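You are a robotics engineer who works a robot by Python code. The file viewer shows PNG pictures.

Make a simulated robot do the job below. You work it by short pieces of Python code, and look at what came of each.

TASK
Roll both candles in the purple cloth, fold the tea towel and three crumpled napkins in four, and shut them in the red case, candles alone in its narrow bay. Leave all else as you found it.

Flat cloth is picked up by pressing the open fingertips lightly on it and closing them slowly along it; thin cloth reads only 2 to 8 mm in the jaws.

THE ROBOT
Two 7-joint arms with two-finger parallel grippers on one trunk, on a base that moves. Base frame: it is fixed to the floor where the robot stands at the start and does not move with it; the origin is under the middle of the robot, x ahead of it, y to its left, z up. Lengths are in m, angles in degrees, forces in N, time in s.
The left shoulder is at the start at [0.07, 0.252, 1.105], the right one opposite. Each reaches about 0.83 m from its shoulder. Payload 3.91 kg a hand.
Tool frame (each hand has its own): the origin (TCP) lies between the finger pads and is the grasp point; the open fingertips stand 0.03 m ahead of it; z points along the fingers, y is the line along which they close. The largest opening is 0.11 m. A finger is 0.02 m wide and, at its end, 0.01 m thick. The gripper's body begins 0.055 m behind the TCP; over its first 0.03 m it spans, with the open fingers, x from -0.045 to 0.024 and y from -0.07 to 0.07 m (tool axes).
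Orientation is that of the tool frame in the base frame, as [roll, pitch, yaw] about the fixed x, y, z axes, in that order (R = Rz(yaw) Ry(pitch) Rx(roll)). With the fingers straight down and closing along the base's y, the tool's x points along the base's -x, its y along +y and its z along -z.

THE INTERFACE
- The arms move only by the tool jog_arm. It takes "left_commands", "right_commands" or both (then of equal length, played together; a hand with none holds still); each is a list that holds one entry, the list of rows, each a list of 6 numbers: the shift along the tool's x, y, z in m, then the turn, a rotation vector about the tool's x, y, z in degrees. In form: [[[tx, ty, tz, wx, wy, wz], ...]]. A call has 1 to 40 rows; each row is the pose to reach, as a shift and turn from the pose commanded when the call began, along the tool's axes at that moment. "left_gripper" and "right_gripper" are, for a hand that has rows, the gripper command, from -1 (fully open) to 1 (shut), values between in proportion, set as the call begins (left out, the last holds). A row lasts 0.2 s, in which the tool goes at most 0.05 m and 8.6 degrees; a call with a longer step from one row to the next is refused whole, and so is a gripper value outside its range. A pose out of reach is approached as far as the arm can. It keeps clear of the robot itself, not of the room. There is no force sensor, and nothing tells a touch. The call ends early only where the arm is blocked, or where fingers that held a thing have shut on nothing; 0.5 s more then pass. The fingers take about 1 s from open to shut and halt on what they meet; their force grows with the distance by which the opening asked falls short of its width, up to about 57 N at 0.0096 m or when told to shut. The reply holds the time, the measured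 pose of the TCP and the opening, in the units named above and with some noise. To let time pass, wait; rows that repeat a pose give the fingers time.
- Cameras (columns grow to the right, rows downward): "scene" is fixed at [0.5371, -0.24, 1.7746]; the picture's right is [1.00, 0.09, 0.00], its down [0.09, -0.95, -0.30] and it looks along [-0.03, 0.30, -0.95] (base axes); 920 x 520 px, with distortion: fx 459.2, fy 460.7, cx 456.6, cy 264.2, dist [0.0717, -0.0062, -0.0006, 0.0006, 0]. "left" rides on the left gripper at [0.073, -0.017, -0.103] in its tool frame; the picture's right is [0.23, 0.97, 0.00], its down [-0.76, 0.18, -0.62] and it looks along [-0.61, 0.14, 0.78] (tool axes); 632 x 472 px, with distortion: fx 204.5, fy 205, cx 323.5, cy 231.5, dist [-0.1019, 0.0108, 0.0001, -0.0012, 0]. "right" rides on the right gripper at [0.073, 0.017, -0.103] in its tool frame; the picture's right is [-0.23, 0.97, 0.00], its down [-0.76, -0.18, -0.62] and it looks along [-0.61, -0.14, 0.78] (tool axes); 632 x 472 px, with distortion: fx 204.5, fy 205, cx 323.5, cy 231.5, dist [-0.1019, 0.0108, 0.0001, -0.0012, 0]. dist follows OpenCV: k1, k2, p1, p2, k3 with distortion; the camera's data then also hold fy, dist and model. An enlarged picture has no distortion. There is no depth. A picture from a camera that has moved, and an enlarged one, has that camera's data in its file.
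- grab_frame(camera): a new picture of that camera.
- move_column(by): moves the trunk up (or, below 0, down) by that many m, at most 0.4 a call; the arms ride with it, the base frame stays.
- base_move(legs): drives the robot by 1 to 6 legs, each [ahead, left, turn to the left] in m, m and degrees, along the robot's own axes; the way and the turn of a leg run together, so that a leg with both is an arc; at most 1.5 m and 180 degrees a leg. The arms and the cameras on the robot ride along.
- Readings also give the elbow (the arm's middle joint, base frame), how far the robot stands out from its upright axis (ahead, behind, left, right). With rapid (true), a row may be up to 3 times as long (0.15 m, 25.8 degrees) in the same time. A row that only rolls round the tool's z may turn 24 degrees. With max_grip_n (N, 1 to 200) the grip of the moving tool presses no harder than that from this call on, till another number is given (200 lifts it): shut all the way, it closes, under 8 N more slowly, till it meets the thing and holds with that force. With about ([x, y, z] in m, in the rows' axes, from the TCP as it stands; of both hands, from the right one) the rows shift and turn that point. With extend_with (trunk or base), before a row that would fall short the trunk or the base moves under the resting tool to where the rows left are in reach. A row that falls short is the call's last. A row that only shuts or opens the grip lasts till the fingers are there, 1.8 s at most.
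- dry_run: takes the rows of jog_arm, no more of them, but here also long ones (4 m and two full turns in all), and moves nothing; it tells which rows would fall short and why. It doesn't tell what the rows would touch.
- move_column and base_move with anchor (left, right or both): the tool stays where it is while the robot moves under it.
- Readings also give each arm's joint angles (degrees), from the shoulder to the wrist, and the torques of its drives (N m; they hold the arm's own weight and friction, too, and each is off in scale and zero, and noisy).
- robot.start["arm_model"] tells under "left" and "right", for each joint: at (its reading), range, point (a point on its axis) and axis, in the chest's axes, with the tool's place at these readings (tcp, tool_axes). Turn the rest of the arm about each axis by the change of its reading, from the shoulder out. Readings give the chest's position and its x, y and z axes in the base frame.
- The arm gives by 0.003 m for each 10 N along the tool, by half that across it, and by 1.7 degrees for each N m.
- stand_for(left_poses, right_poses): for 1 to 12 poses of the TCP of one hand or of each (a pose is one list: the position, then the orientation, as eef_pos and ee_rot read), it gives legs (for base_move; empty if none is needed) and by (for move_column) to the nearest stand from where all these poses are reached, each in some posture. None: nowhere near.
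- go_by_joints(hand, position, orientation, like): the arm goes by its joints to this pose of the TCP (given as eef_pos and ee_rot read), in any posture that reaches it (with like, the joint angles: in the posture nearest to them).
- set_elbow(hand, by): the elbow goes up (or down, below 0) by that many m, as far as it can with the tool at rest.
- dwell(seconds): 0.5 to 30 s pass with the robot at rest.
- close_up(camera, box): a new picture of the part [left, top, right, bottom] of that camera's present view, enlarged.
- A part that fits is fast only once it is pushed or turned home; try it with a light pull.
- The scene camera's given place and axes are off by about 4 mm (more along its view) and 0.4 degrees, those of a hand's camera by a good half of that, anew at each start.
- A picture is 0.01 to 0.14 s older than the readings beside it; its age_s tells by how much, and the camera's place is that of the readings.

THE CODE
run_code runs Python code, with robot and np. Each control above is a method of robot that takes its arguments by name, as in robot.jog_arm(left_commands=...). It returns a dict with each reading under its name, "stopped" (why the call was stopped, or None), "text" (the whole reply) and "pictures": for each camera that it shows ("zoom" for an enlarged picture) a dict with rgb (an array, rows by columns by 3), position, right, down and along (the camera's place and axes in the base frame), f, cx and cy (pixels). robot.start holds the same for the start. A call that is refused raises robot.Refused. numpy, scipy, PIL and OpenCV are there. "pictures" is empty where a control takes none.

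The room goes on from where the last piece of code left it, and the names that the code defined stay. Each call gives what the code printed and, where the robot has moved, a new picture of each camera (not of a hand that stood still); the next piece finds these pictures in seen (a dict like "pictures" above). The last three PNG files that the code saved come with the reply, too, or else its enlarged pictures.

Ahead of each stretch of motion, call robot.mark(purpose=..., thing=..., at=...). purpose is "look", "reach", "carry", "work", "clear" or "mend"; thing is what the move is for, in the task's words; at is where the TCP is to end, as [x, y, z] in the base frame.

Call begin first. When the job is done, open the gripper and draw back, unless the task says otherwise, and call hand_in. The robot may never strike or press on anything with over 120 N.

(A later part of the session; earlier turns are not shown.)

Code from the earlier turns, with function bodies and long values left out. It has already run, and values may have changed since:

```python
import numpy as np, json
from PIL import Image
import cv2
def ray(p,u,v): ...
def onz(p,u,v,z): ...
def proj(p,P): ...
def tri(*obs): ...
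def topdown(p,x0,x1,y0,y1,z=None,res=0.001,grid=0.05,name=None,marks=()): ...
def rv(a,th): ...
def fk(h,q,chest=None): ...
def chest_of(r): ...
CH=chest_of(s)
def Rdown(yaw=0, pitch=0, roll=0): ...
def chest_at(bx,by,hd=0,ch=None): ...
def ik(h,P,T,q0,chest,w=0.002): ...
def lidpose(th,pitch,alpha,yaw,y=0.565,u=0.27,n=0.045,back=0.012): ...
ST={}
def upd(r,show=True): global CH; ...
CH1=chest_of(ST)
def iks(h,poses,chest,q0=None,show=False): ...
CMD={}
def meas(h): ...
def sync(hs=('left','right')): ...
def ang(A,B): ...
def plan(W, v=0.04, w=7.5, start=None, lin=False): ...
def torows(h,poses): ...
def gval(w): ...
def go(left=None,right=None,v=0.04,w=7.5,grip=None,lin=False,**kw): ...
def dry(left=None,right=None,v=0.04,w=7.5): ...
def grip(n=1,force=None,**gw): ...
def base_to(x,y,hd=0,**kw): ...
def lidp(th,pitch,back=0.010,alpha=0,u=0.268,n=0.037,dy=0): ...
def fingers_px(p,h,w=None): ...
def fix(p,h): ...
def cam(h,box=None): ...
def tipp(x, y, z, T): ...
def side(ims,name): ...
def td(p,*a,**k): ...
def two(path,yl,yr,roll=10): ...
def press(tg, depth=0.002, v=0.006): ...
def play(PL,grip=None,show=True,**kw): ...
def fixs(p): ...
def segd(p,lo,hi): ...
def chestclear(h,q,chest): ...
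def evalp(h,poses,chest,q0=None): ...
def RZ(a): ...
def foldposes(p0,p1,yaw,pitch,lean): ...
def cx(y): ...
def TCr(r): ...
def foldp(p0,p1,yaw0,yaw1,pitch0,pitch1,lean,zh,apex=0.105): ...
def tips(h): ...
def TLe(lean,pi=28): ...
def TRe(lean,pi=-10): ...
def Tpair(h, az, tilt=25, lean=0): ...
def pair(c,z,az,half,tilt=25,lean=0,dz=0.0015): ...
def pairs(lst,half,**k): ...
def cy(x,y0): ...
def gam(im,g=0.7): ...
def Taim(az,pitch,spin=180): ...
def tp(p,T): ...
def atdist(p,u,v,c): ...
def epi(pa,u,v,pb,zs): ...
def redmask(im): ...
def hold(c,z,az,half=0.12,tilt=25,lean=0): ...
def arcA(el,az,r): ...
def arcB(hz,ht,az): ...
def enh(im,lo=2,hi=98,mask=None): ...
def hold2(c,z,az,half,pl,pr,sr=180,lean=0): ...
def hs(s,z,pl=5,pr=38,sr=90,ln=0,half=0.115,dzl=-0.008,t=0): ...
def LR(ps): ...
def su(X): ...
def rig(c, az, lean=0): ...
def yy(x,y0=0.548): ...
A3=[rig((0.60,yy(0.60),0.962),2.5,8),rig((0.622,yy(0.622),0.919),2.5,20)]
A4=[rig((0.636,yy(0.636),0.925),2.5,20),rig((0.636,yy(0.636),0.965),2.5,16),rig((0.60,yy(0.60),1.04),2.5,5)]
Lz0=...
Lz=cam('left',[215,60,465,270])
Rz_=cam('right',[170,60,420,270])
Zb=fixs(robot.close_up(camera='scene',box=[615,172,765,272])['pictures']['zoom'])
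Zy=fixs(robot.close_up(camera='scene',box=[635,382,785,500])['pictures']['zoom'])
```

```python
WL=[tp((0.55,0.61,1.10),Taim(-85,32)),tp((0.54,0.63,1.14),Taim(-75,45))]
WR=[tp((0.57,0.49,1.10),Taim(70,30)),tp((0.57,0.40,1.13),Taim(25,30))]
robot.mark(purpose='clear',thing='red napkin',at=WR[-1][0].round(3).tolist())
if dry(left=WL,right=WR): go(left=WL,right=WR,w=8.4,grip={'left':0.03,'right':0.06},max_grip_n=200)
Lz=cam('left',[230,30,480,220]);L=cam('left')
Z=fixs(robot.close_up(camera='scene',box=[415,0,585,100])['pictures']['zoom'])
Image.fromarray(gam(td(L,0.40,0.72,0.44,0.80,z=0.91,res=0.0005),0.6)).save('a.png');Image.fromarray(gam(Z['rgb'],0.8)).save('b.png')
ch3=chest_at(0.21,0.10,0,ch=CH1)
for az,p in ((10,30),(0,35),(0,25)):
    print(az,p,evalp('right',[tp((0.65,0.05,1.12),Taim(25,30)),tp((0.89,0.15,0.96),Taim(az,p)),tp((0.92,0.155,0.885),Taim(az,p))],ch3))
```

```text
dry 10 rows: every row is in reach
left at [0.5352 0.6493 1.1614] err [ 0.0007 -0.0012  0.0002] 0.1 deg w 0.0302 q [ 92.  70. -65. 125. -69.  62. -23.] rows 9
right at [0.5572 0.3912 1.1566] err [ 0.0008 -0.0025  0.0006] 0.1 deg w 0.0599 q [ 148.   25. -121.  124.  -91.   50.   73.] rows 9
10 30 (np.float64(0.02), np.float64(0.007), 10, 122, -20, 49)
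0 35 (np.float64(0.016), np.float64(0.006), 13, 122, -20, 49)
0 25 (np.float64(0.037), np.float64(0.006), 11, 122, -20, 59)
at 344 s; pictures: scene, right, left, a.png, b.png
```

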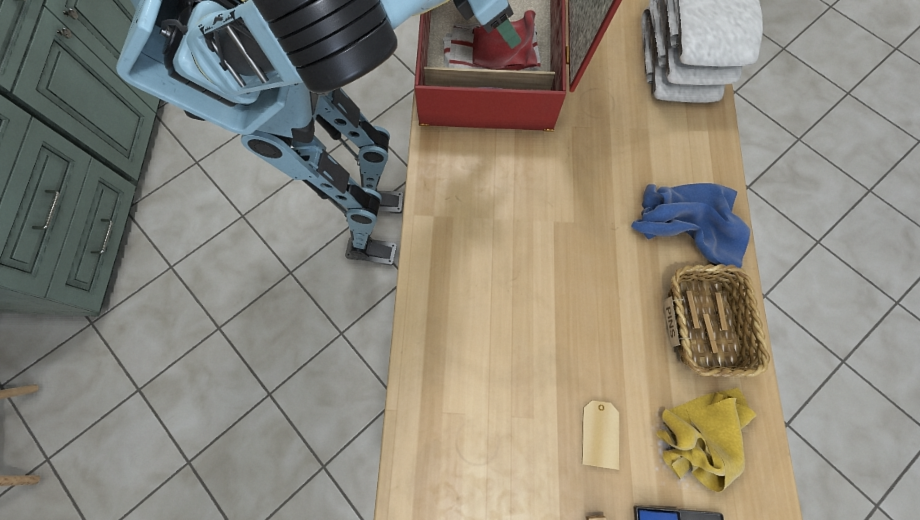

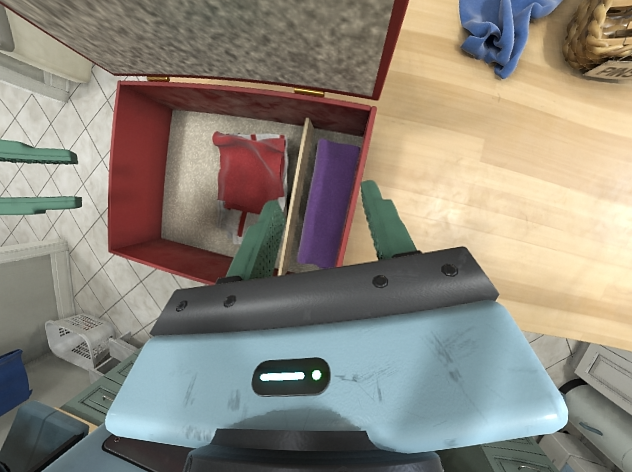

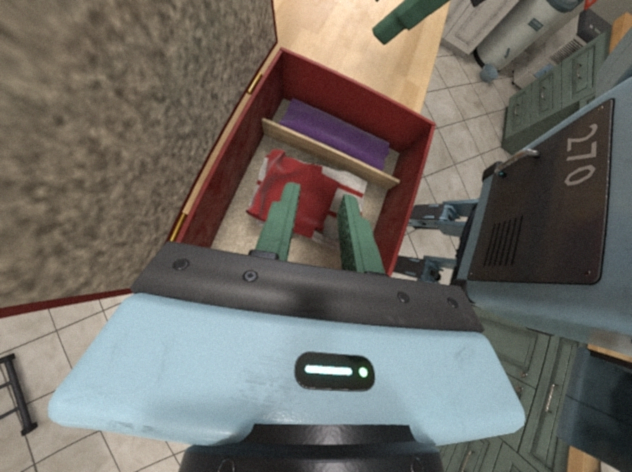

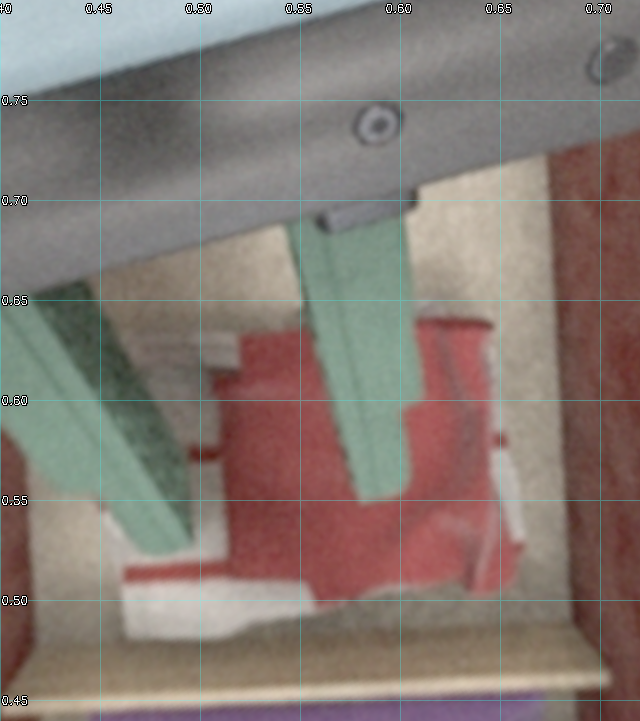

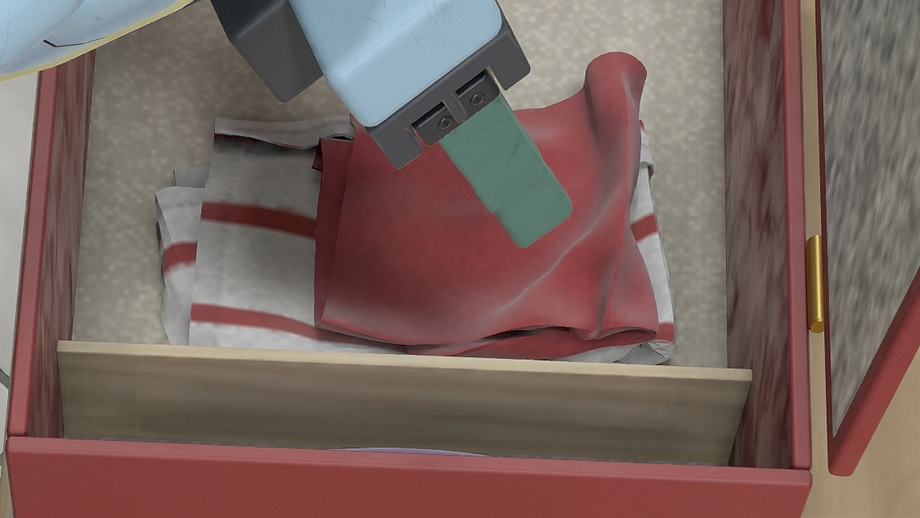

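```python
Rz_=cam('right',[180,120,320,240]);Lz=cam('left',[235,140,385,255])
side([gam(Lz['rgb'],0.55),gam(Rz_['rgb'],0.6)],'a.png')
Z=fixs(robot.close_up(camera='scene',box=[460,10,550,80])['pictures']['zoom'])
Image.fromarray(gam(Z['rgb'],0.6)).save('b.png')
```

```text
at 344 s; pictures: a.png, b.png
```

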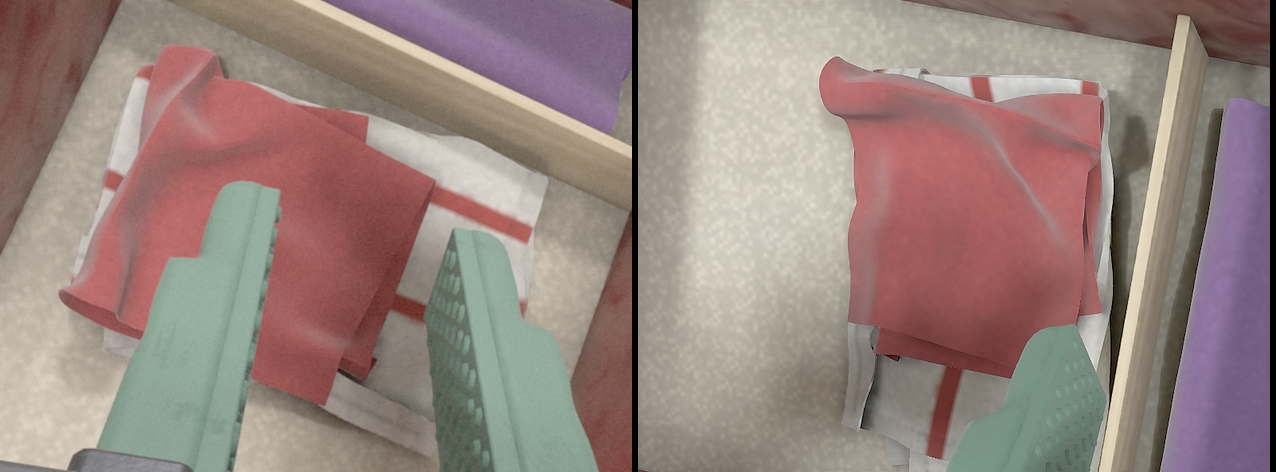

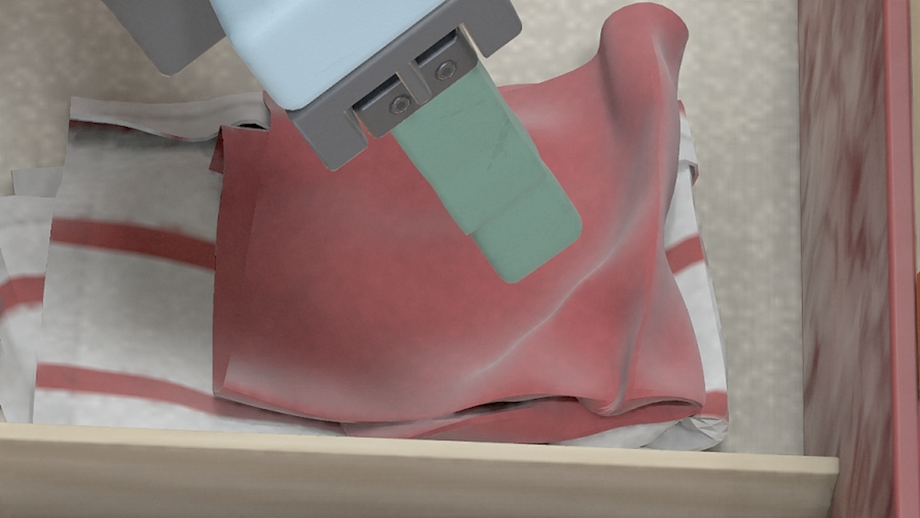

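```python
Rb=cam('right',[445,0,565,90]);Image.fromarray(gam(Rb['rgb'],0.7)).save('a.png')
for b in ((0.21,0.10),(0.22,0.12),(0.22,0.15)):
    ch3=chest_at(*b,0,ch=CH1)
    for az,p in ((5,40),(5,50)):
        print(b,az,p,evalp('right',[tp((0.65,0.05,1.12),Taim(25,30)),tp((0.85,0.15,0.95),Taim(az,p)),tp((0.895,0.153,0.89),Taim(az,p))],ch3))
print(ST['stands out'] if 'stands out' in ST else [ (k,ST[k]) for k in ST if 'stand' in k])
```

```text
(0.21, 0.1) 5 40 (np.float64(0.0), np.float64(0.025), 40, 122, -13, 48)
(0.21, 0.1) 5 50 (np.float64(0.0), np.float64(0.03), 49, 122, -11, 49)
(0.22, 0.12) 5 40 (np.float64(0.0), np.float64(0.035), 50, 126, -9, 48)
(0.22, 0.12) 5 50 (np.float64(0.0), np.float64(0.041), 57, 126, -6, 52)
(0.22, 0.15) 5 40 (np.float64(0.0), np.float64(0.048), 57, 128, -3, 48)
(0.22, 0.15) 5 50 (np.float64(0.0), np.float64(0.055), 63, 128, -1, 52)
[0.46, 0.28, 0.63, 0.44]
at 344 s; pictures: a.png
```

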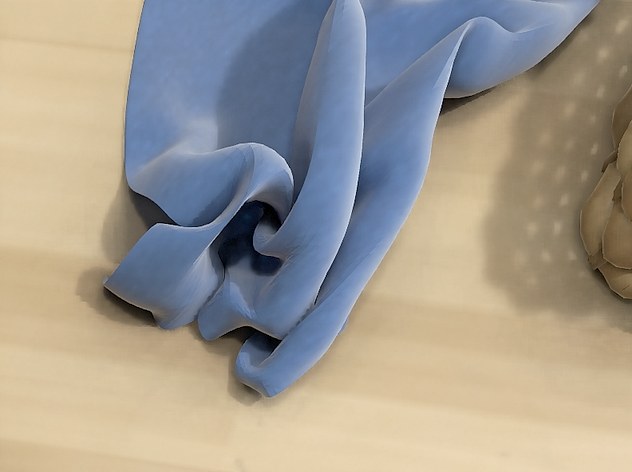

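```python
print(tri((Rb,268,397),(Zb,170,284)),tri((Rb,104,285),(Zb,248,68)),tri((Rb,160,224),(Zb,292,70)),tri((Rb,470,20),(Zb,522,297)))
robot.mark(purpose='reach',thing='blue napkin',at=[0.875,0.15,0.915])
base_to(0.21,0.10)
Tr=Taim(3,42)
WR=[tp((0.76,0.11,1.04),Taim(12,38)),tp((0.855,0.15,0.955),Tr)]
if dry(right=WR+[tp((0.895,0.153,0.89),Tr)]): go(right=WR,v=0.045)
R=cam('right');Rz_=cam('right',[220,70,440,235])
side([gam(R['rgb'],0.7),gam(Rz_['rgb'],0.7)],'a.png')
```

```text
(array([0.8671, 0.1529, 0.887 ]), [0.0001, 0.0001]) (array([0.8977, 0.2472, 0.8931]), [0.0006, 0.0006]) (array([0.9083, 0.2382, 0.9117]), [0.0001, 0.0001]) (array([0.9905, 0.1469, 0.9162]), [0.0003, 0.0003])
t 347.4 stopped None base [0.2133, 0.112, -0.1] chest [0.215, 0.1121, 1.2399] bow 13.5
  left [0.6063, 0.3129, 1.1614] [179.9, -44.9, -74.9] w 0.0302 q [92.0, 70.2, -65.0, 124.8, -68.8, 61.8, -22.6]
  right [0.6284, 0.0559, 1.1558] [-179.9, -30.1, 25.1] w 0.0599 q [148.2, 24.8, -121.1, 123.7, -90.8, 49.5, 72.9]
dry 10 rows: every row is in reach
right at [0.8349 0.1475 0.9771] err [-0.0001 -0.0014 -0.0002] 0.3 deg w 0.0599 q [ 110.   -4. -124.   68. -119.   51.   90.] rows 7
at 349 s; pictures: scene, right, left, a.png
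```

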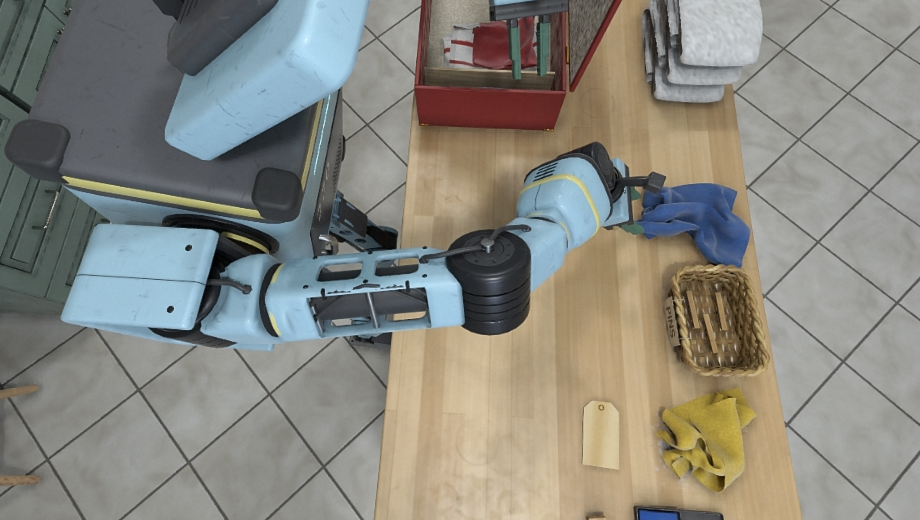

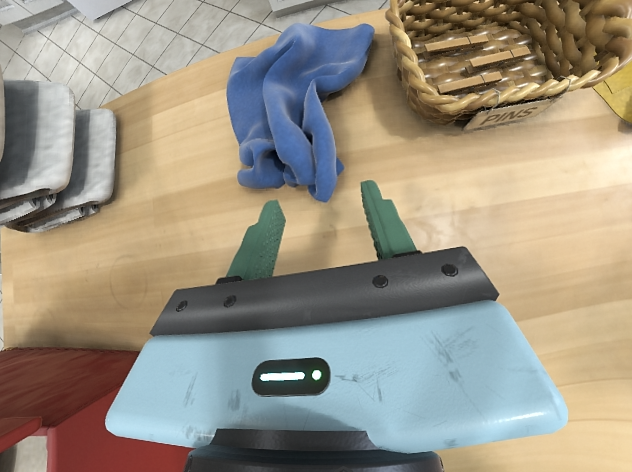

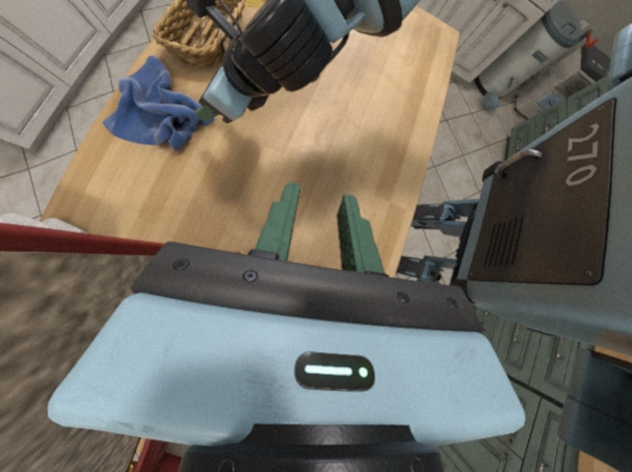

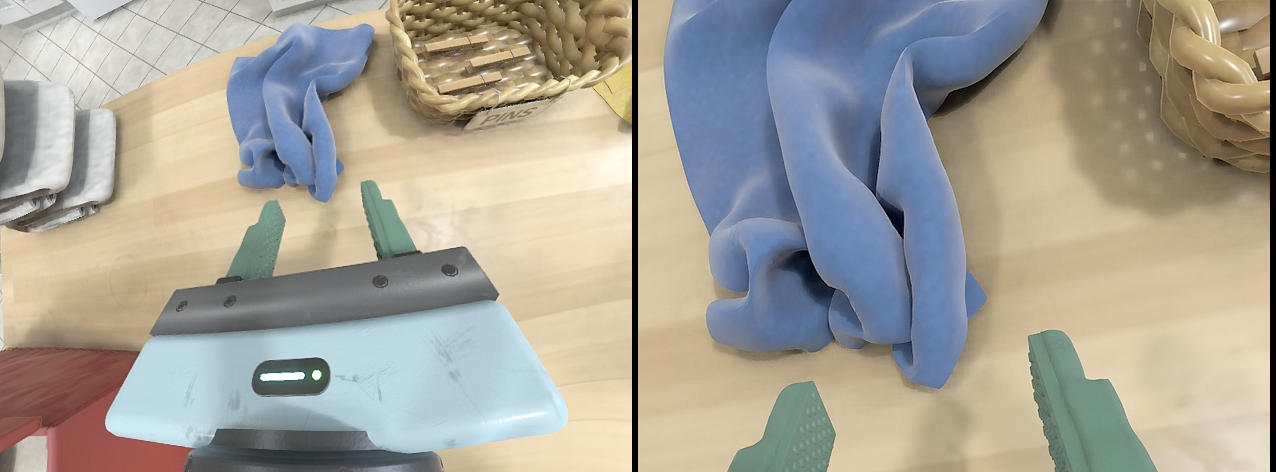

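```python
print(tri((Rb,268,397),(Zb,170,284),(Rz_,303,389)))
go(right=[tipp(0.872,0.153,0.91,Tr),tipp(0.886,0.153,0.8865,Tr)],v=[0.025,0.012],grip={'right':0.042},max_grip_n=200)
grip(right=0,force=30)
if ST['right_width']>0.001:
    WR=[tp((0.885,0.165,0.98),Tr),tp((0.86,0.17,1.14),Taim(15,45)),tp((0.77,0.10,1.27),Taim(35,50)),tp((0.71,0.02,1.34),Taim(55,55))]
    WL=[CMD['left'],tp((0.60,0.28,1.13),Taim(-75,50)),tp((0.60,0.24,1.09),Taim(-72,65)),tp((0.61,0.20,1.05),Taim(-70,78))]
    print(iks('right',WR,CH,show=True),iks('left',WL,CH,show=True))
    robot.mark(purpose='work',thing='blue napkin, let it hang',at=WR[-1][0].round(3).tolist())
    if dry(left=WL,right=WR):
        go(left=WL,right=WR,v=[0.035,0.04,0.035,0.025],max_grip_n=40);robot.dwell(seconds=1.0)
L=cam('left');Image.fromarray(gam(L['rgb'],0.7)).save('a.png')
```

```text
(array([0.8678, 0.1526, 0.8865]), [0.0002, 0.0008, 0.0009])
right at [0.8658 0.1503 0.9153] err [-0.0002 -0.0016 -0.0002] 0.1 deg w 0.0418 q [  98.   -8. -122.   49. -121.   45.   82.] rows 5
right at [0.8656 0.1506 0.9155] err [-0.0004 -0.0013  0.    ] 0.2 deg w 0.0022 q [  98.   -8. -122.   50. -121.   45.   82.] rows 1
    [0.865 0.164 1.002] e 0.000 a 0 [ 107.   -7. -117.   56. -115.   52.   78.] elbow [ 0.56 -0.08  1.24]
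    [0.84  0.165 1.161] e 0.000 a 0 [ 123.    3. -109.   73. -107.   55.   66.] elbow [ 0.55 -0.13  1.34]
    [0.751 0.087 1.289] e 0.000 a 0 [133.  29. -98. 100. -96.  53.  45.] elbow [ 0.5  -0.27  1.38]
    [ 0.696 -0.     1.357] e 0.000 a 0 [129.  48. -82. 105. -73.  56.   9.] elbow [ 0.45 -0.37  1.35]
    [0.606 0.313 1.161] e 0.000 a 0 [ 91.  70. -64. 125. -69.  62. -23.] elbow [0.37 0.67 1.22]
    [0.594 0.302 1.149] e 0.000 a 0 [ 87.  73. -65. 129. -69.  54. -24.] elbow [0.36 0.67 1.21]
    [0.592 0.266 1.103] e 0.000 a 0 [ 75.  73. -69. 132. -73.  29. -31.] elbow [0.35 0.67 1.19]
    [0.6   0.228 1.056] e 0.000 a 0 [ 56.  65. -64. 128. -69.  14. -48.] elbow [0.36 0.65 1.12]
(array([0.    , 0.0089]), array([129.2993,  47.5399, -82.1834, 104.6983, -72.6528,  56.0888,   8.8026])) (array([0.    , 0.0146]), array([ 56.4835,  64.9978, -64.464 , 128.2734, -68.5333,  13.7961, -48.3391]))
dry 15 rows: every row is in reach
left at [0.6001 0.2261 1.056 ] err [ 0.0001 -0.0015 -0.0002] 0.2 deg w 0.0302 q [ 59.  65. -66. 128. -68.  13. -48.] rows 18
right at [ 0.6956 -0.0015  1.3572] err [-0.0003 -0.0014 -0.    ] 0.2 deg w 0.0022 q [134.  48. -88. 105. -70.  53.   8.] rows 18
at 359 s; pictures: scene, right, left, a.png
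```

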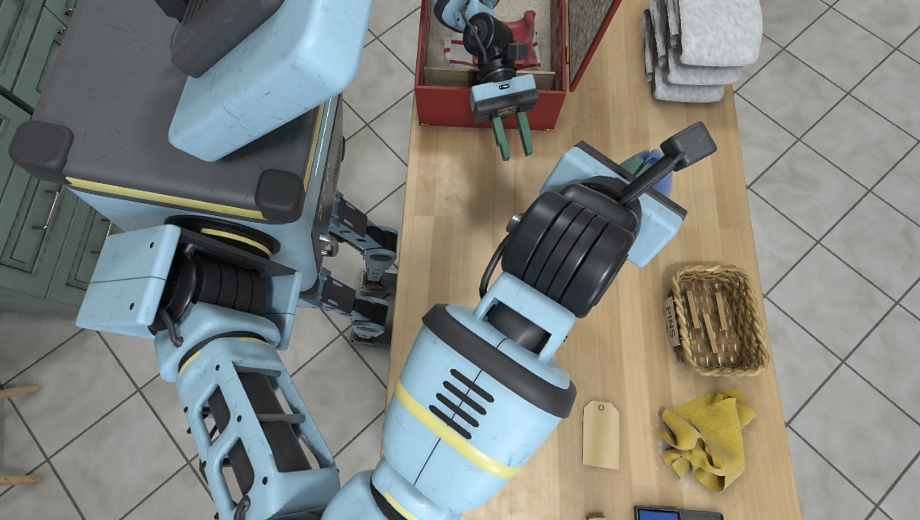

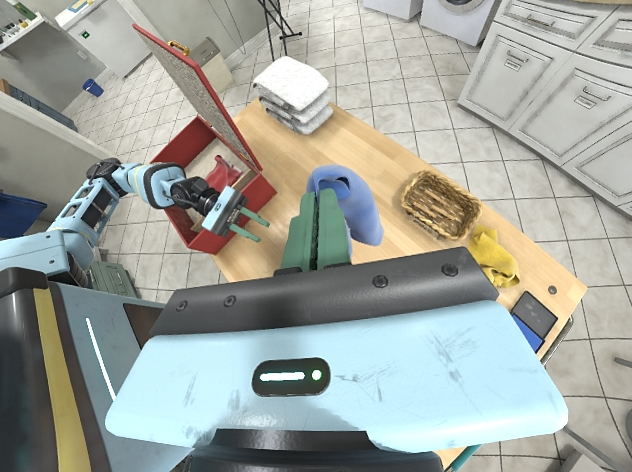

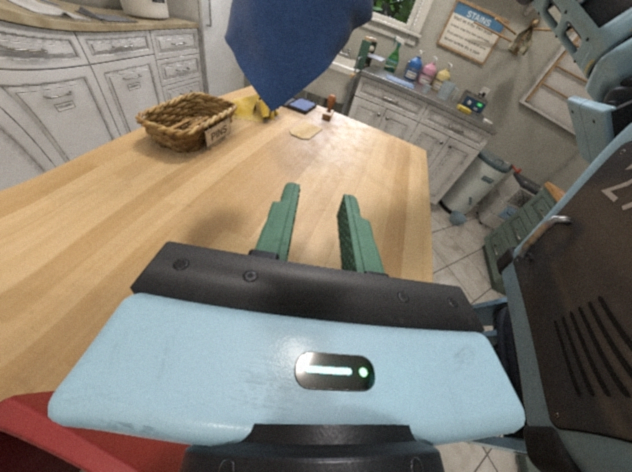

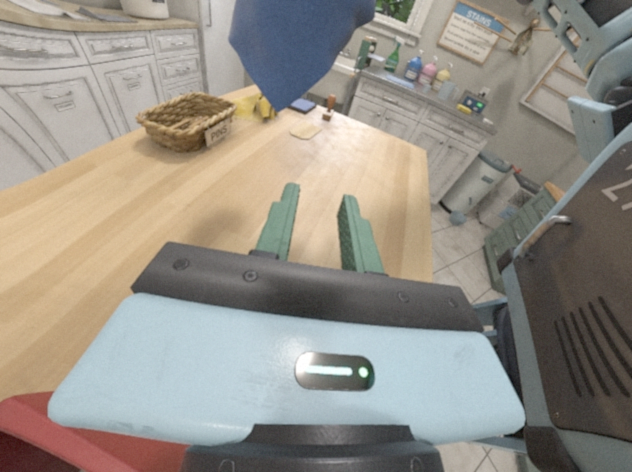

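```python
WR=[tp((0.75,0.06,1.35),Taim(22,55)),tp((0.78,0.09,1.36),Taim(-8,55))]
WL=[tp((0.64,0.19,1.08),Taim(-62,70)),tp((0.68,0.17,1.09),Taim(-45,72))]
print(iks('right',WR,CH,show=True),iks('left',WL+[tp((0.78,0.10,1.08),Taim(-38,80))],CH,show=True))
robot.mark(purpose='reach',thing='blue napkin, lowest corner',at=[0.76,0.11,1.08])
if dry(left=WL,right=WR):
    go(left=WL,right=WR,v=0.02,w=6,max_grip_n=40);robot.dwell(seconds=1.5)
L=cam('left');Image.fromarray(gam(L['rgb'],0.7)).save('a.png')
Z=fixs(robot.close_up(camera='scene',box=[540,100,760,290])['pictures']['zoom'])
Image.fromarray(gam(Z['rgb'],0.6)).save('b.png')
```

```text
[0.727 0.051 1.367] e 0.000 a 0 [143.  31. -95. 103. -99.  64.  59.] elbow [ 0.47 -0.29  1.42]
    [0.756 0.093 1.377] e 0.000 a 0 [ 147.   10. -101.   85. -102.   82.   82.] elbow [ 0.48 -0.17  1.46]
    [0.627 0.215 1.09 ] e 0.000 a 0 [  56.   58.  -51.  132. -113.   32.    3.] elbow [0.38 0.63 1.1 ]
    [0.66  0.19  1.099] e 0.000 a 0 [  48.   41.  -43.  134. -147.   51.   27.] elbow [0.4  0.57 1.03]
    [0.757 0.118 1.085] e 0.000 a 0 [  46.   16.  -39.  111. -162.   45.   16.] elbow [0.43 0.43 0.97]
(array([0.    , 0.0116]), array([ 146.8129,    9.5828, -101.3356,   84.7821, -101.9728,   82.1794,   82.3969])) (array([0.    , 0.0279]), array([  45.6146,   15.755 ,  -38.5018,  111.2575, -162.    ,   45.1896,   16.4633]))
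dry 9 rows: every row is in reach
left at [0.6604 0.1894 1.0992] err [ 0.0006 -0.0008 -0.0001] 0.2 deg w 0.0302 q [  61.   49.  -58.  133. -153.   44.   42.] rows 12
right at [0.7559 0.0927 1.3772] err [ 0.0002 -0.0007 -0.    ] 0.1 deg w 0.0022 q [ 149.    9. -105.   85.  -99.   79.   83.] rows 12
at 364 s; pictures: scene, right, left, a.png, b.png
```

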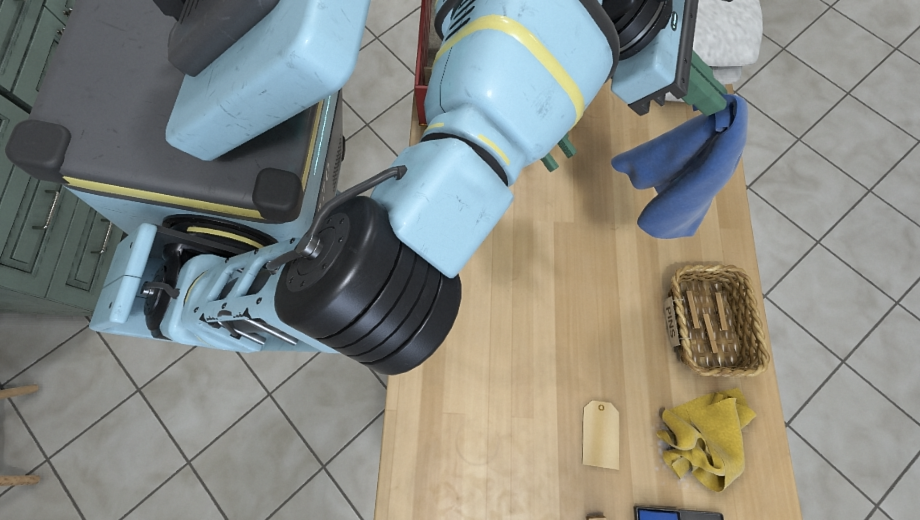

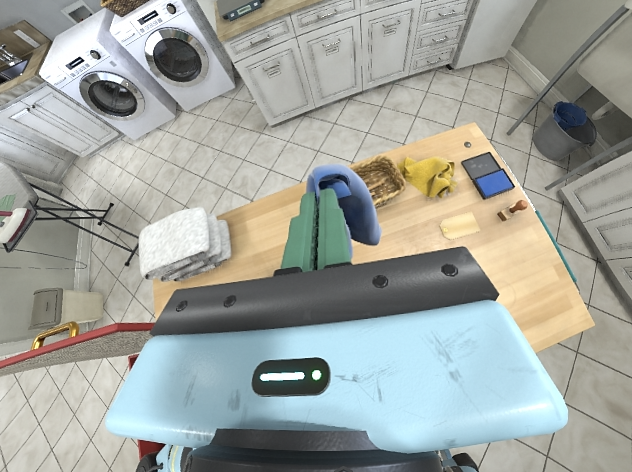

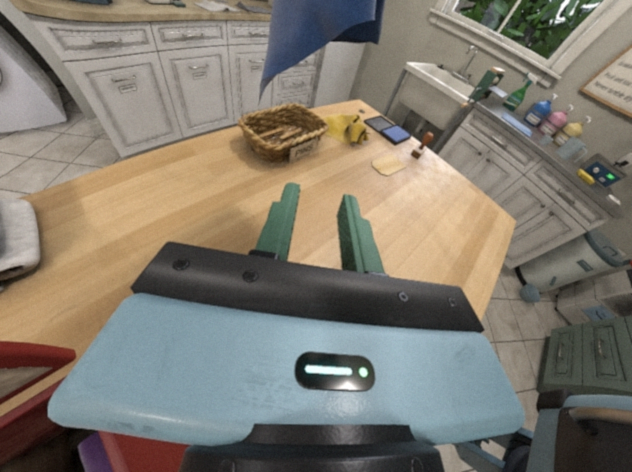

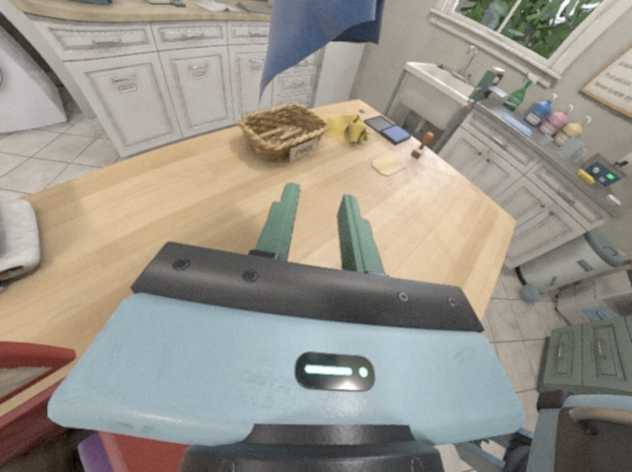

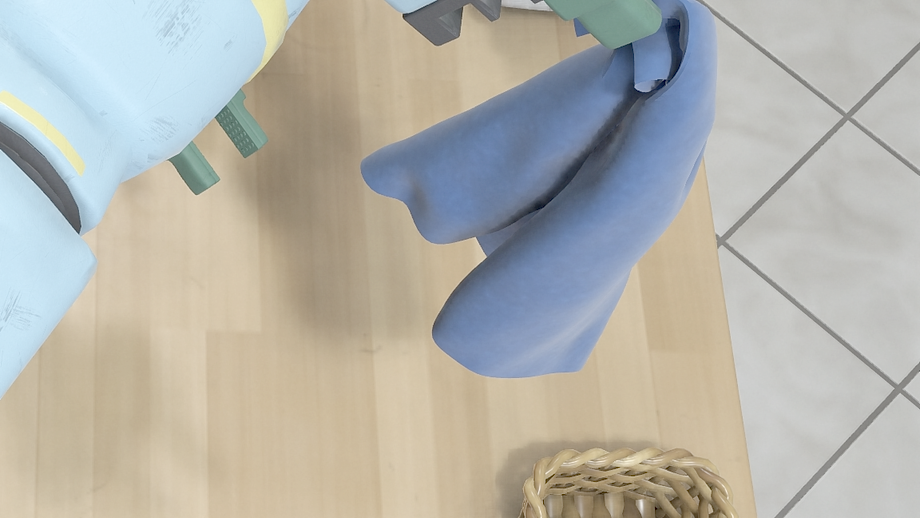

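```python
Lz=cam('left',[220,0,400,135])
im=gam(Z['rgb'],0.6).copy()
o,d=ray(L,260,101)
for t in np.arange(0.16,0.34,0.02):
    X=o+d*t;uv=np.round(proj(Z,X)).ravel().astype(int);print(round(t,2),X.round(3),np.linalg.norm(X-tips('right')).round(3),uv);cv2.circle(im,tuple(int(v) for v in uv),3,(255,0,0),-1)
side([gam(Lz['rgb'],0.55),im],'a.png')
```

```text
0.16 [0.744 0.18  1.133] 0.247 [353 123]
0.18 [0.759 0.171 1.125] 0.25 [376 147]
0.2 [0.775 0.162 1.116] 0.254 [399 170]
0.22 [0.791 0.153 1.108] 0.26 [421 193]
0.24 [0.807 0.144 1.099] 0.268 [443 216]
0.26 [0.822 0.135 1.091] 0.276 [464 238]
0.28 [0.838 0.126 1.082] 0.286 [485 260]
0.3 [0.854 0.117 1.074] 0.297 [506 282]
0.32 [0.869 0.108 1.065] 0.308 [527 304]
at 364 s; pictures: a.png
```

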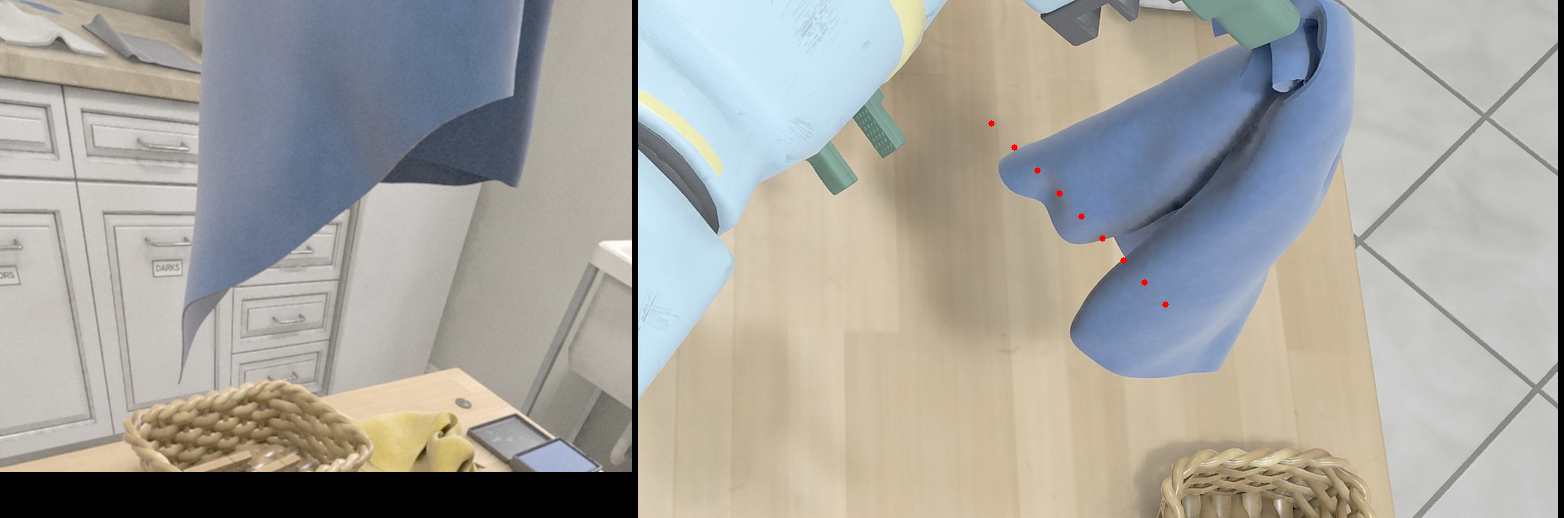

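```python
Pl,Tl=meas('left');Pr,Tr=meas('right')
P0,T0=np.array([0.6001,0.2261,1.056]),Taim(-70,78);Pr0,Tr0=np.array([0.6956,-0.0015,1.3572]),Taim(55,55)
o,d=ray(L,275,111);o0=P0+T0@Tl.T@(o-Pl);d0=T0@Tl.T@d
Q=Tr@Tr0.T;o1=Pr+Q@(o0-Pr0);d1=Q@d0
o2,d2=ray(Lz,179,383)
A=np.zeros((3,3));b=np.zeros(3)
for o_,d_ in ((o1,d1),(o2,d2)): M=np.eye(3)-np.outer(d_,d_);A+=M;b+=M@o_
X=np.linalg.solve(A,b);print(X,np.linalg.norm(np.cross(X-o1,d1)),np.degrees(np.arccos(d1@d2)),np.linalg.norm(X-tips('right')))
Lz_a=Lz
for az,p in ((-35,85),(-45,85),(-35,95),(-50,95)):
    T=Taim(az,p);W=[tp(X-0.05*T[:,2],T),tp(X+0.01*T[:,2]+[0,0,0.01],T)]
    print(az,p,evalp('left',W,CH));dry(left=W)
```

```text
[0.849  0.1216 1.0721] 0.0006585852705729613 83.50130848601181 0.29773960671469935
-35 85 (np.float64(0.0), np.float64(0.09), 94, 107, 15, 33)
dry 6 rows: every row is in reach
-45 85 (np.float64(0.0), np.float64(0.128), 90, 102, 28, 16)
dry 6 rows: every row is in reach
-35 95 (np.float64(0.0), np.float64(0.077), 91, 103, 11, 18)
dry 6 rows: every row is in reach
-50 95 (np.float64(0.0), np.float64(0.125), 84, 94, 27, 3)
dry 6 rows: every row is in reach
at 364 s; pictures: scene
```

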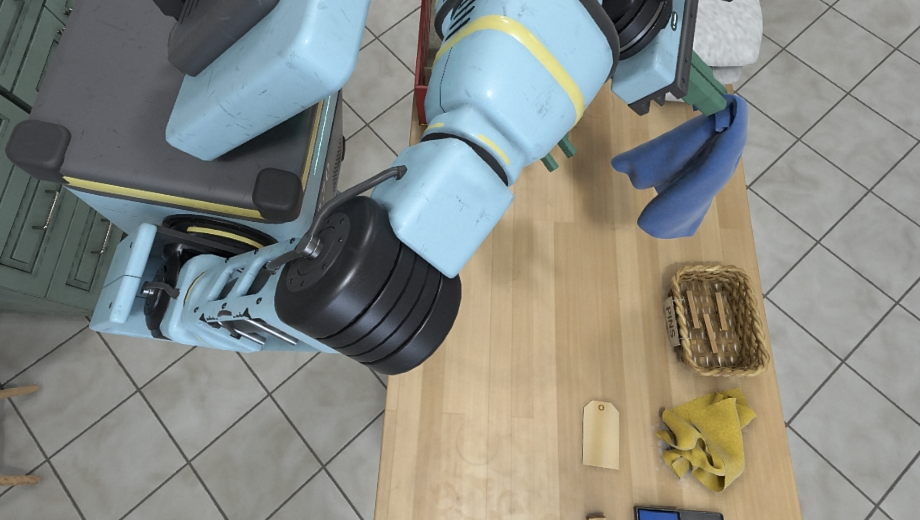

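```python
def boxd(p,lo,hi): return np.linalg.norm(np.maximum(0,np.maximum(np.array(lo)-p,p-np.array(hi))))
OBS={'case':([0.385,0.358,0.8],[0.71,0.795,1.003]),'lid':([0.695,0.365,1.0],[0.75,0.80,1.31]),'table':([0.385,-0.5,0.8],[1.11,0.9,0.879]),'basket':([0.925,-0.135,0.8],[1.11,0.085,0.965]),'stamp':([0.77,-0.45,0.8],[0.83,-0.39,0.957])}
def roomclear(h,q,chest):
    P,T,pts=fk(h,q,chest);out={}
    for k,(lo,hi) in OBS.items():
        out[k]=round(min(min(boxd(a+(b-a)*t,lo,hi) for t in np.linspace(0,1,12))-r for a,b,r in((pts[1],pts[3],0.06),(pts[3],pts[5],0.06),(pts[5],P-0.075*T[:,2],0.05))),3)
    return out
def chk(h,poses,chest=None,q0=None):
    chest=CH if chest is None else chest;q=np.array(ST[h+'_joint angles'] if q0 is None else q0,float);m={}
    for P,T in poses:
        q,e,a,pts=ik(h,P,T,q,chest);c=roomclear(h,q,chest)
        for k in c: m[k]=min(m.get(k,9),float(c[k]))
    return {k:v for k,v in m.items() if v<0.08},q.round(),pts[3].round(2)
print([ (k,ST[k]) for k in ST if 'elbow' in k],roomclear('left',np.array(ST['left_joint angles']),CH))
for az,p in ((-35,85),(-35,92),(-35,100),(-45,92)):
    T=Taim(az,p);W=[tp(X-0.12*T[:,2]+[0,0,0.01],Taim(az-4,p-7)),tp(X-0.05*T[:,2],T),tp(X+0.01*T[:,2]+[0,0,0.01],T)]
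    print(az,p,chk('left',W))
```

```text
[('left_elbow', [0.422, 0.5961, 1.085]), ('right_elbow', [0.4719, -0.165, 1.4679])] {'case': np.float64(0.022), 'lid': np.float64(0.099), 'table': np.float64(0.146), 'basket': np.float64(0.335), 'stamp': np.float64(0.621)}
-35 85 ({'case': -0.06, 'lid': 0.045, 'table': 0.04}, array([  52.,   15.,  -40.,   95., -161.,   31.,   18.]), array([0.46, 0.43, 1.  ]))
-35 92 ({'case': -0.06, 'lid': 0.05, 'table': 0.018}, array([  48.,   12.,  -36.,   93., -161.,   22.,   11.]), array([0.44, 0.42, 0.98]))
-35 100 ({'case': -0.06, 'lid': 0.05, 'table': 0.007}, array([  45.,   11.,  -35.,   89., -162.,   10.,    8.]), array([0.43, 0.41, 0.97]))
-45 92 ({'case': -0.03, 'lid': 0.002}, array([  63.,   26.,  -58.,   88., -160.,    8.,   34.]), array([0.48, 0.49, 1.05]))
at 364 s; pictures: none, as the robot has not moved
```

```python
Pr,Tr=CMD['right'];XR=Tr.T@(X-Pr)
for tip,az in (((0.69,-0.04,1.42),-8),((0.69,-0.06,1.44),-15),((0.70,-0.08,1.44),-20)):
    e=tp(tip,Taim(az,55));X2=e[0]+e[1]@XR
    print(tip,X2.round(3),evalp('right',[e],CH));dry(right=[e])
    for az2,p in ((-55,85),(-60,90),(-50,80)):
        T=Taim(az2,p);W=[tp(X2-0.12*T[:,2]+[0,0,0.01],Taim(az2,p-5)),tp(X2-0.05*T[:,2],T),tp(X2+0.01*T[:,2]+[0,0,0.01],T)]
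        print('   ',az2,p,chk('left',W))
```

```text
(0.69, -0.04, 1.42) [ 0.759 -0.008  1.132] (np.float64(0.0), np.float64(0.131), 105, 105, 32, 86)
dry 5 rows: every row is in reach
    -55 85 ({'case': 0.0, 'lid': 0.072}, array([  72.,   17.,  -64.,  100., -154.,   29.,   34.]), array([0.52, 0.43, 1.07]))
    -60 90 ({'case': 0.006, 'lid': 0.062}, array([  73.,   19.,  -67.,   97., -150.,   17.,   31.]), array([0.52, 0.44, 1.08]))
    -50 80 ({'case': 0.007, 'lid': 0.079}, array([  73.,   15.,  -64.,  102., -158.,   40.,   38.]), array([0.53, 0.42, 1.08]))
(0.69, -0.06, 1.44) [ 0.762 -0.037  1.152] (np.float64(0.0), np.float64(0.127), 101, 101, 30, 90)
dry 6 rows: every row is in reach
    -55 85 ({'case': 0.009, 'lid': 0.076}, array([  75.,   12.,  -64.,   97., -155.,   31.,   34.]), array([0.53, 0.41, 1.09]))
    -60 90 ({'case': 0.009, 'lid': 0.067}, array([  75.,   14.,  -66.,   94., -150.,   19.,   31.]), array([0.53, 0.42, 1.09]))
    -50 80 ({'case': 0.02}, array([  76.,   11.,  -64.,   98., -158.,   41.,   39.]), array([0.54, 0.4 , 1.1 ]))
(0.7, -0.08, 1.44) [ 0.774 -0.063  1.152] (np.float64(0.0), np.float64(0.126), 99, 99, 30, 92)
dry 6 rows: every row is in reach
    -55 85 ({'case': 0.011, 'lid': 0.079}, array([  76.,    8.,  -65.,   91., -155.,   29.,   34.]), array([0.54, 0.38, 1.09]))
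    -60 90 ({'case': 0.011, 'lid': 0.071}, array([  77.,    9.,  -67.,   88., -150.,   18.,   30.]), array([0.54, 0.39, 1.1 ]))
    -50 80 ({'case': 0.023}, array([  78.,    6.,  -65.,   92., -158.,   40.,   39.]), array([0.54, 0.37, 1.1 ]))
at 364 s; pictures: scene
```

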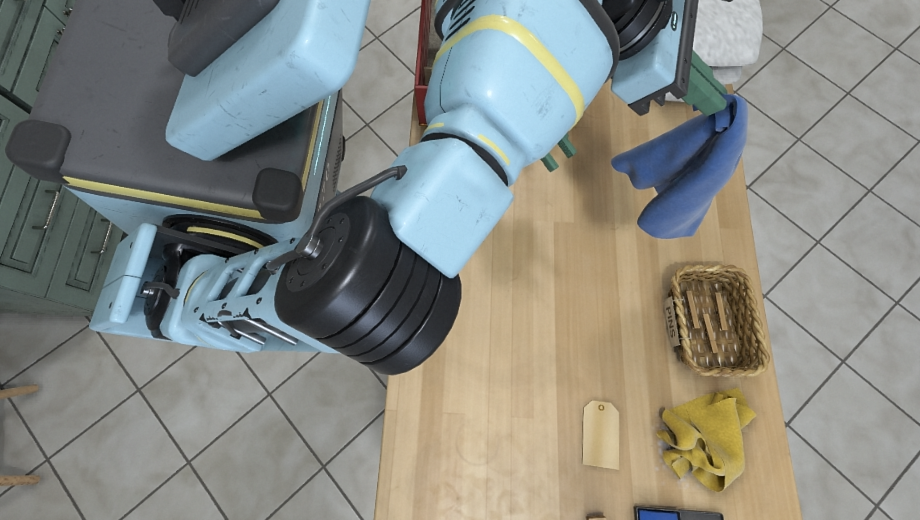

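```python
e=tp((0.70,-0.05,1.49),Taim(-22,55));X2=e[0]+e[1]@XR;print(X2)
Tl=Taim(-58,88)
WL=[tp(X2-0.17*Tl[:,2]+[0,0,-0.03],Taim(-56,78)),tp(X2-0.075*Tl[:,2]+[0,0,-0.005],Tl)]
WR=[tp((0.73,0.0,1.44),Taim(-16,55)),e]
print(chk('left',WL+[tp(X2+0.01*Tl[:,2]+[0,0,0.01],Tl)]),evalp('right',WR,CH))
robot.mark(purpose='reach',thing='blue napkin, lowest corner',at=X2.round(3).tolist())
if dry(left=WL,right=WR):
    go(left=WL,right=WR,v=0.025,w=6,max_grip_n=40);robot.dwell(seconds=1.5)
print(ST['left_elbow'],roomclear('left',np.array(ST['left_joint angles']),CH))
L=cam('left');Lz=cam('left',[220,60,420,210])
side([gam(L['rgb'],0.7),gam(Lz['rgb'],0.6)],'a.png')
Z=fixs(robot.close_up(camera='scene',box=[540,150,800,350])['pictures']['zoom'])
Image.fromarray(gam(Z['rgb'],0.6)).save('b.png')
print(proj(Lz,X2),proj(Z,X2))
```

```text
[ 0.7746 -0.0361  1.2021]
({'case': 0.033, 'lid': 0.059}, array([  81.,   13.,  -63.,   94., -144.,   27.,   29.]), array([0.55, 0.41, 1.12])) (np.float64(0.0), np.float64(0.091), 85, 88, 18, 96)
dry 7 rows: every row is in reach
left at [0.7186 0.0518 1.2004] err [-0.0004 -0.0011 -0.0004] 0.4 deg w 0.0302 q [  75.   26.  -61.  111. -145.   30.   32.] rows 10
right at [ 0.6771 -0.0412  1.507 ] err [-0.0001 -0.0004 -0.0002] 0.4 deg w 0.0019 q [162.  22. -99.  86. -92.  99.  76.] rows 10
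[0.516, 0.4819, 1.0979] {'case': np.float64(0.036), 'lid': np.float64(0.066), 'table': np.float64(0.16), 'basket': np.float64(0.294), 'stamp': np.float64(0.52)}
[[317.5177 327.1939]] [[419.3892 295.9396]]
at 371 s; pictures: scene, right, left, a.png, b.png
```

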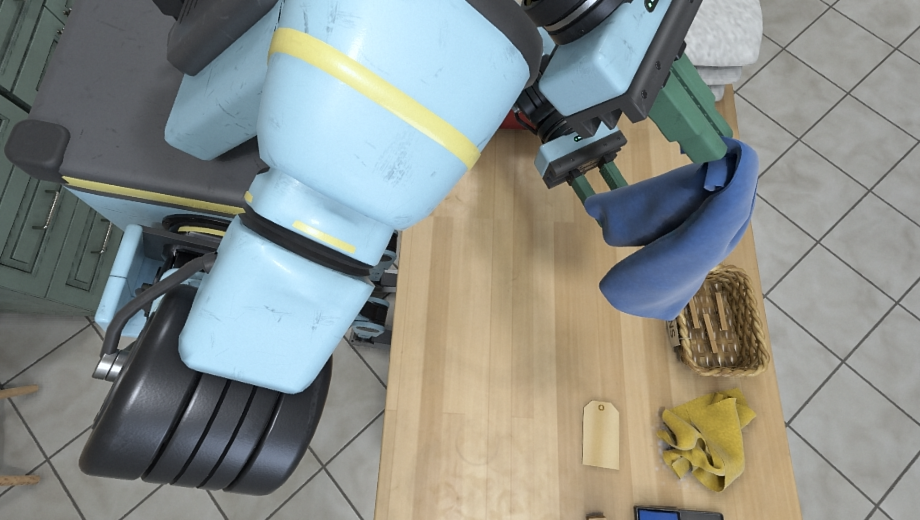

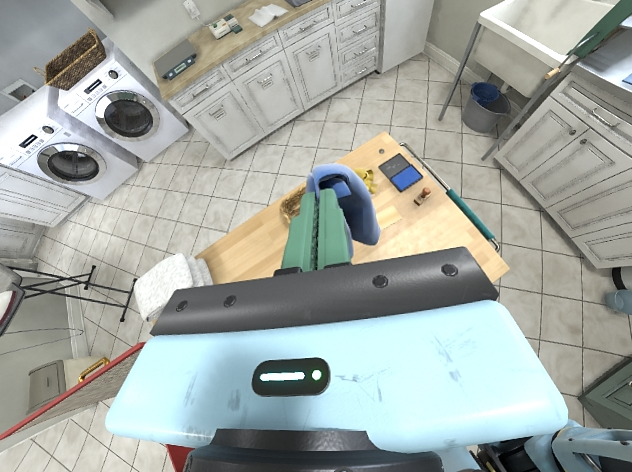

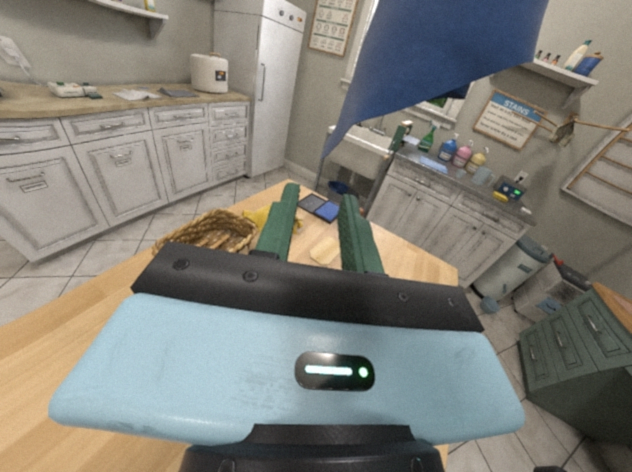

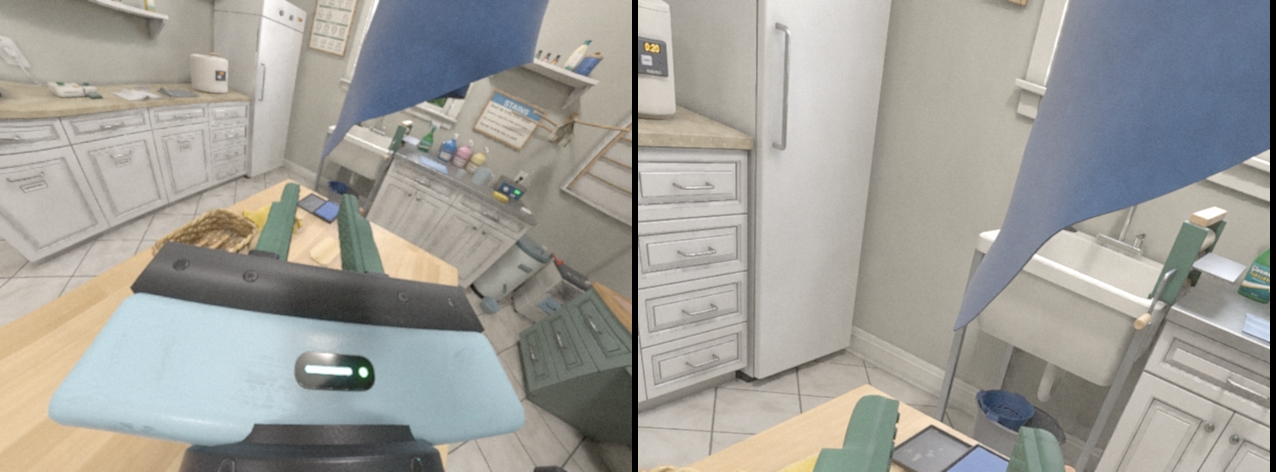

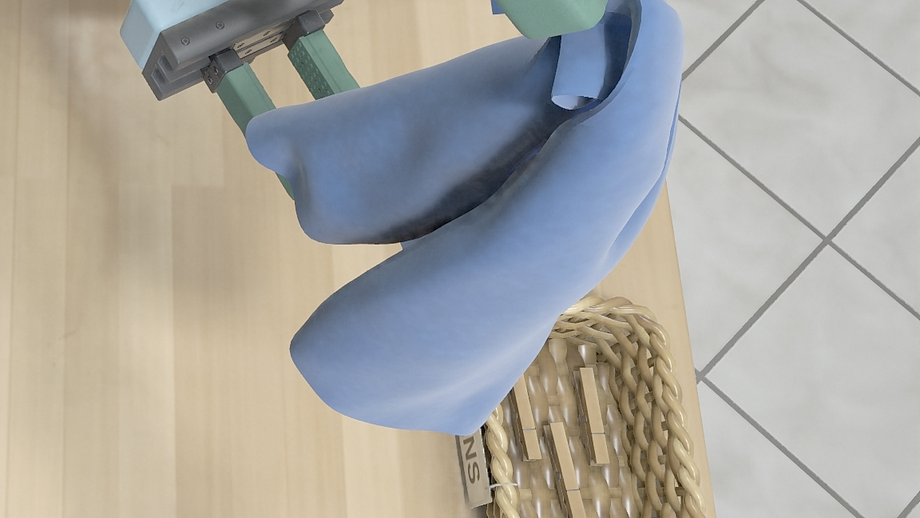

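```python
G=X2+0.013*Tl[:,2]+[0,0,0.011]
WL=[tp(G-0.04*Tl[:,2],Tl),tp(G,Tl)]
print(chk('left',WL))
if dry(left=WL):
    go(left=WL,v=0.02)
    Lz3=cam('left',[240,100,420,235]);print(ST['left_elbow'])
    grip(left=0,force=45)
Lz4=cam('left',[240,100,420,235])
side([gam(Lz3['rgb'],0.55),gam(Lz4['rgb'],0.55)],'b.png')
```

```text
({'case': 0.05, 'lid': 0.059}, array([  81.,   12.,  -64.,   93., -144.,   26.,   29.]), array([0.55, 0.41, 1.12]))
dry 3 rows: every row is in reach
left at [ 0.7657 -0.0233  1.2141] err [ 0.0001 -0.0016  0.0004] 0.3 deg w 0.0302 q [  82.   12.  -64.   93. -144.   26.   30.] rows 6
[0.548, 0.406, 1.1239]
left at [ 0.7656 -0.0228  1.2142] err [-0.     -0.0011  0.0005] 0.2 deg w 0.0016 q [  82.   12.  -64.   93. -144.   26.   30.] rows 1
at 374 s; pictures: scene, left, b.png
```

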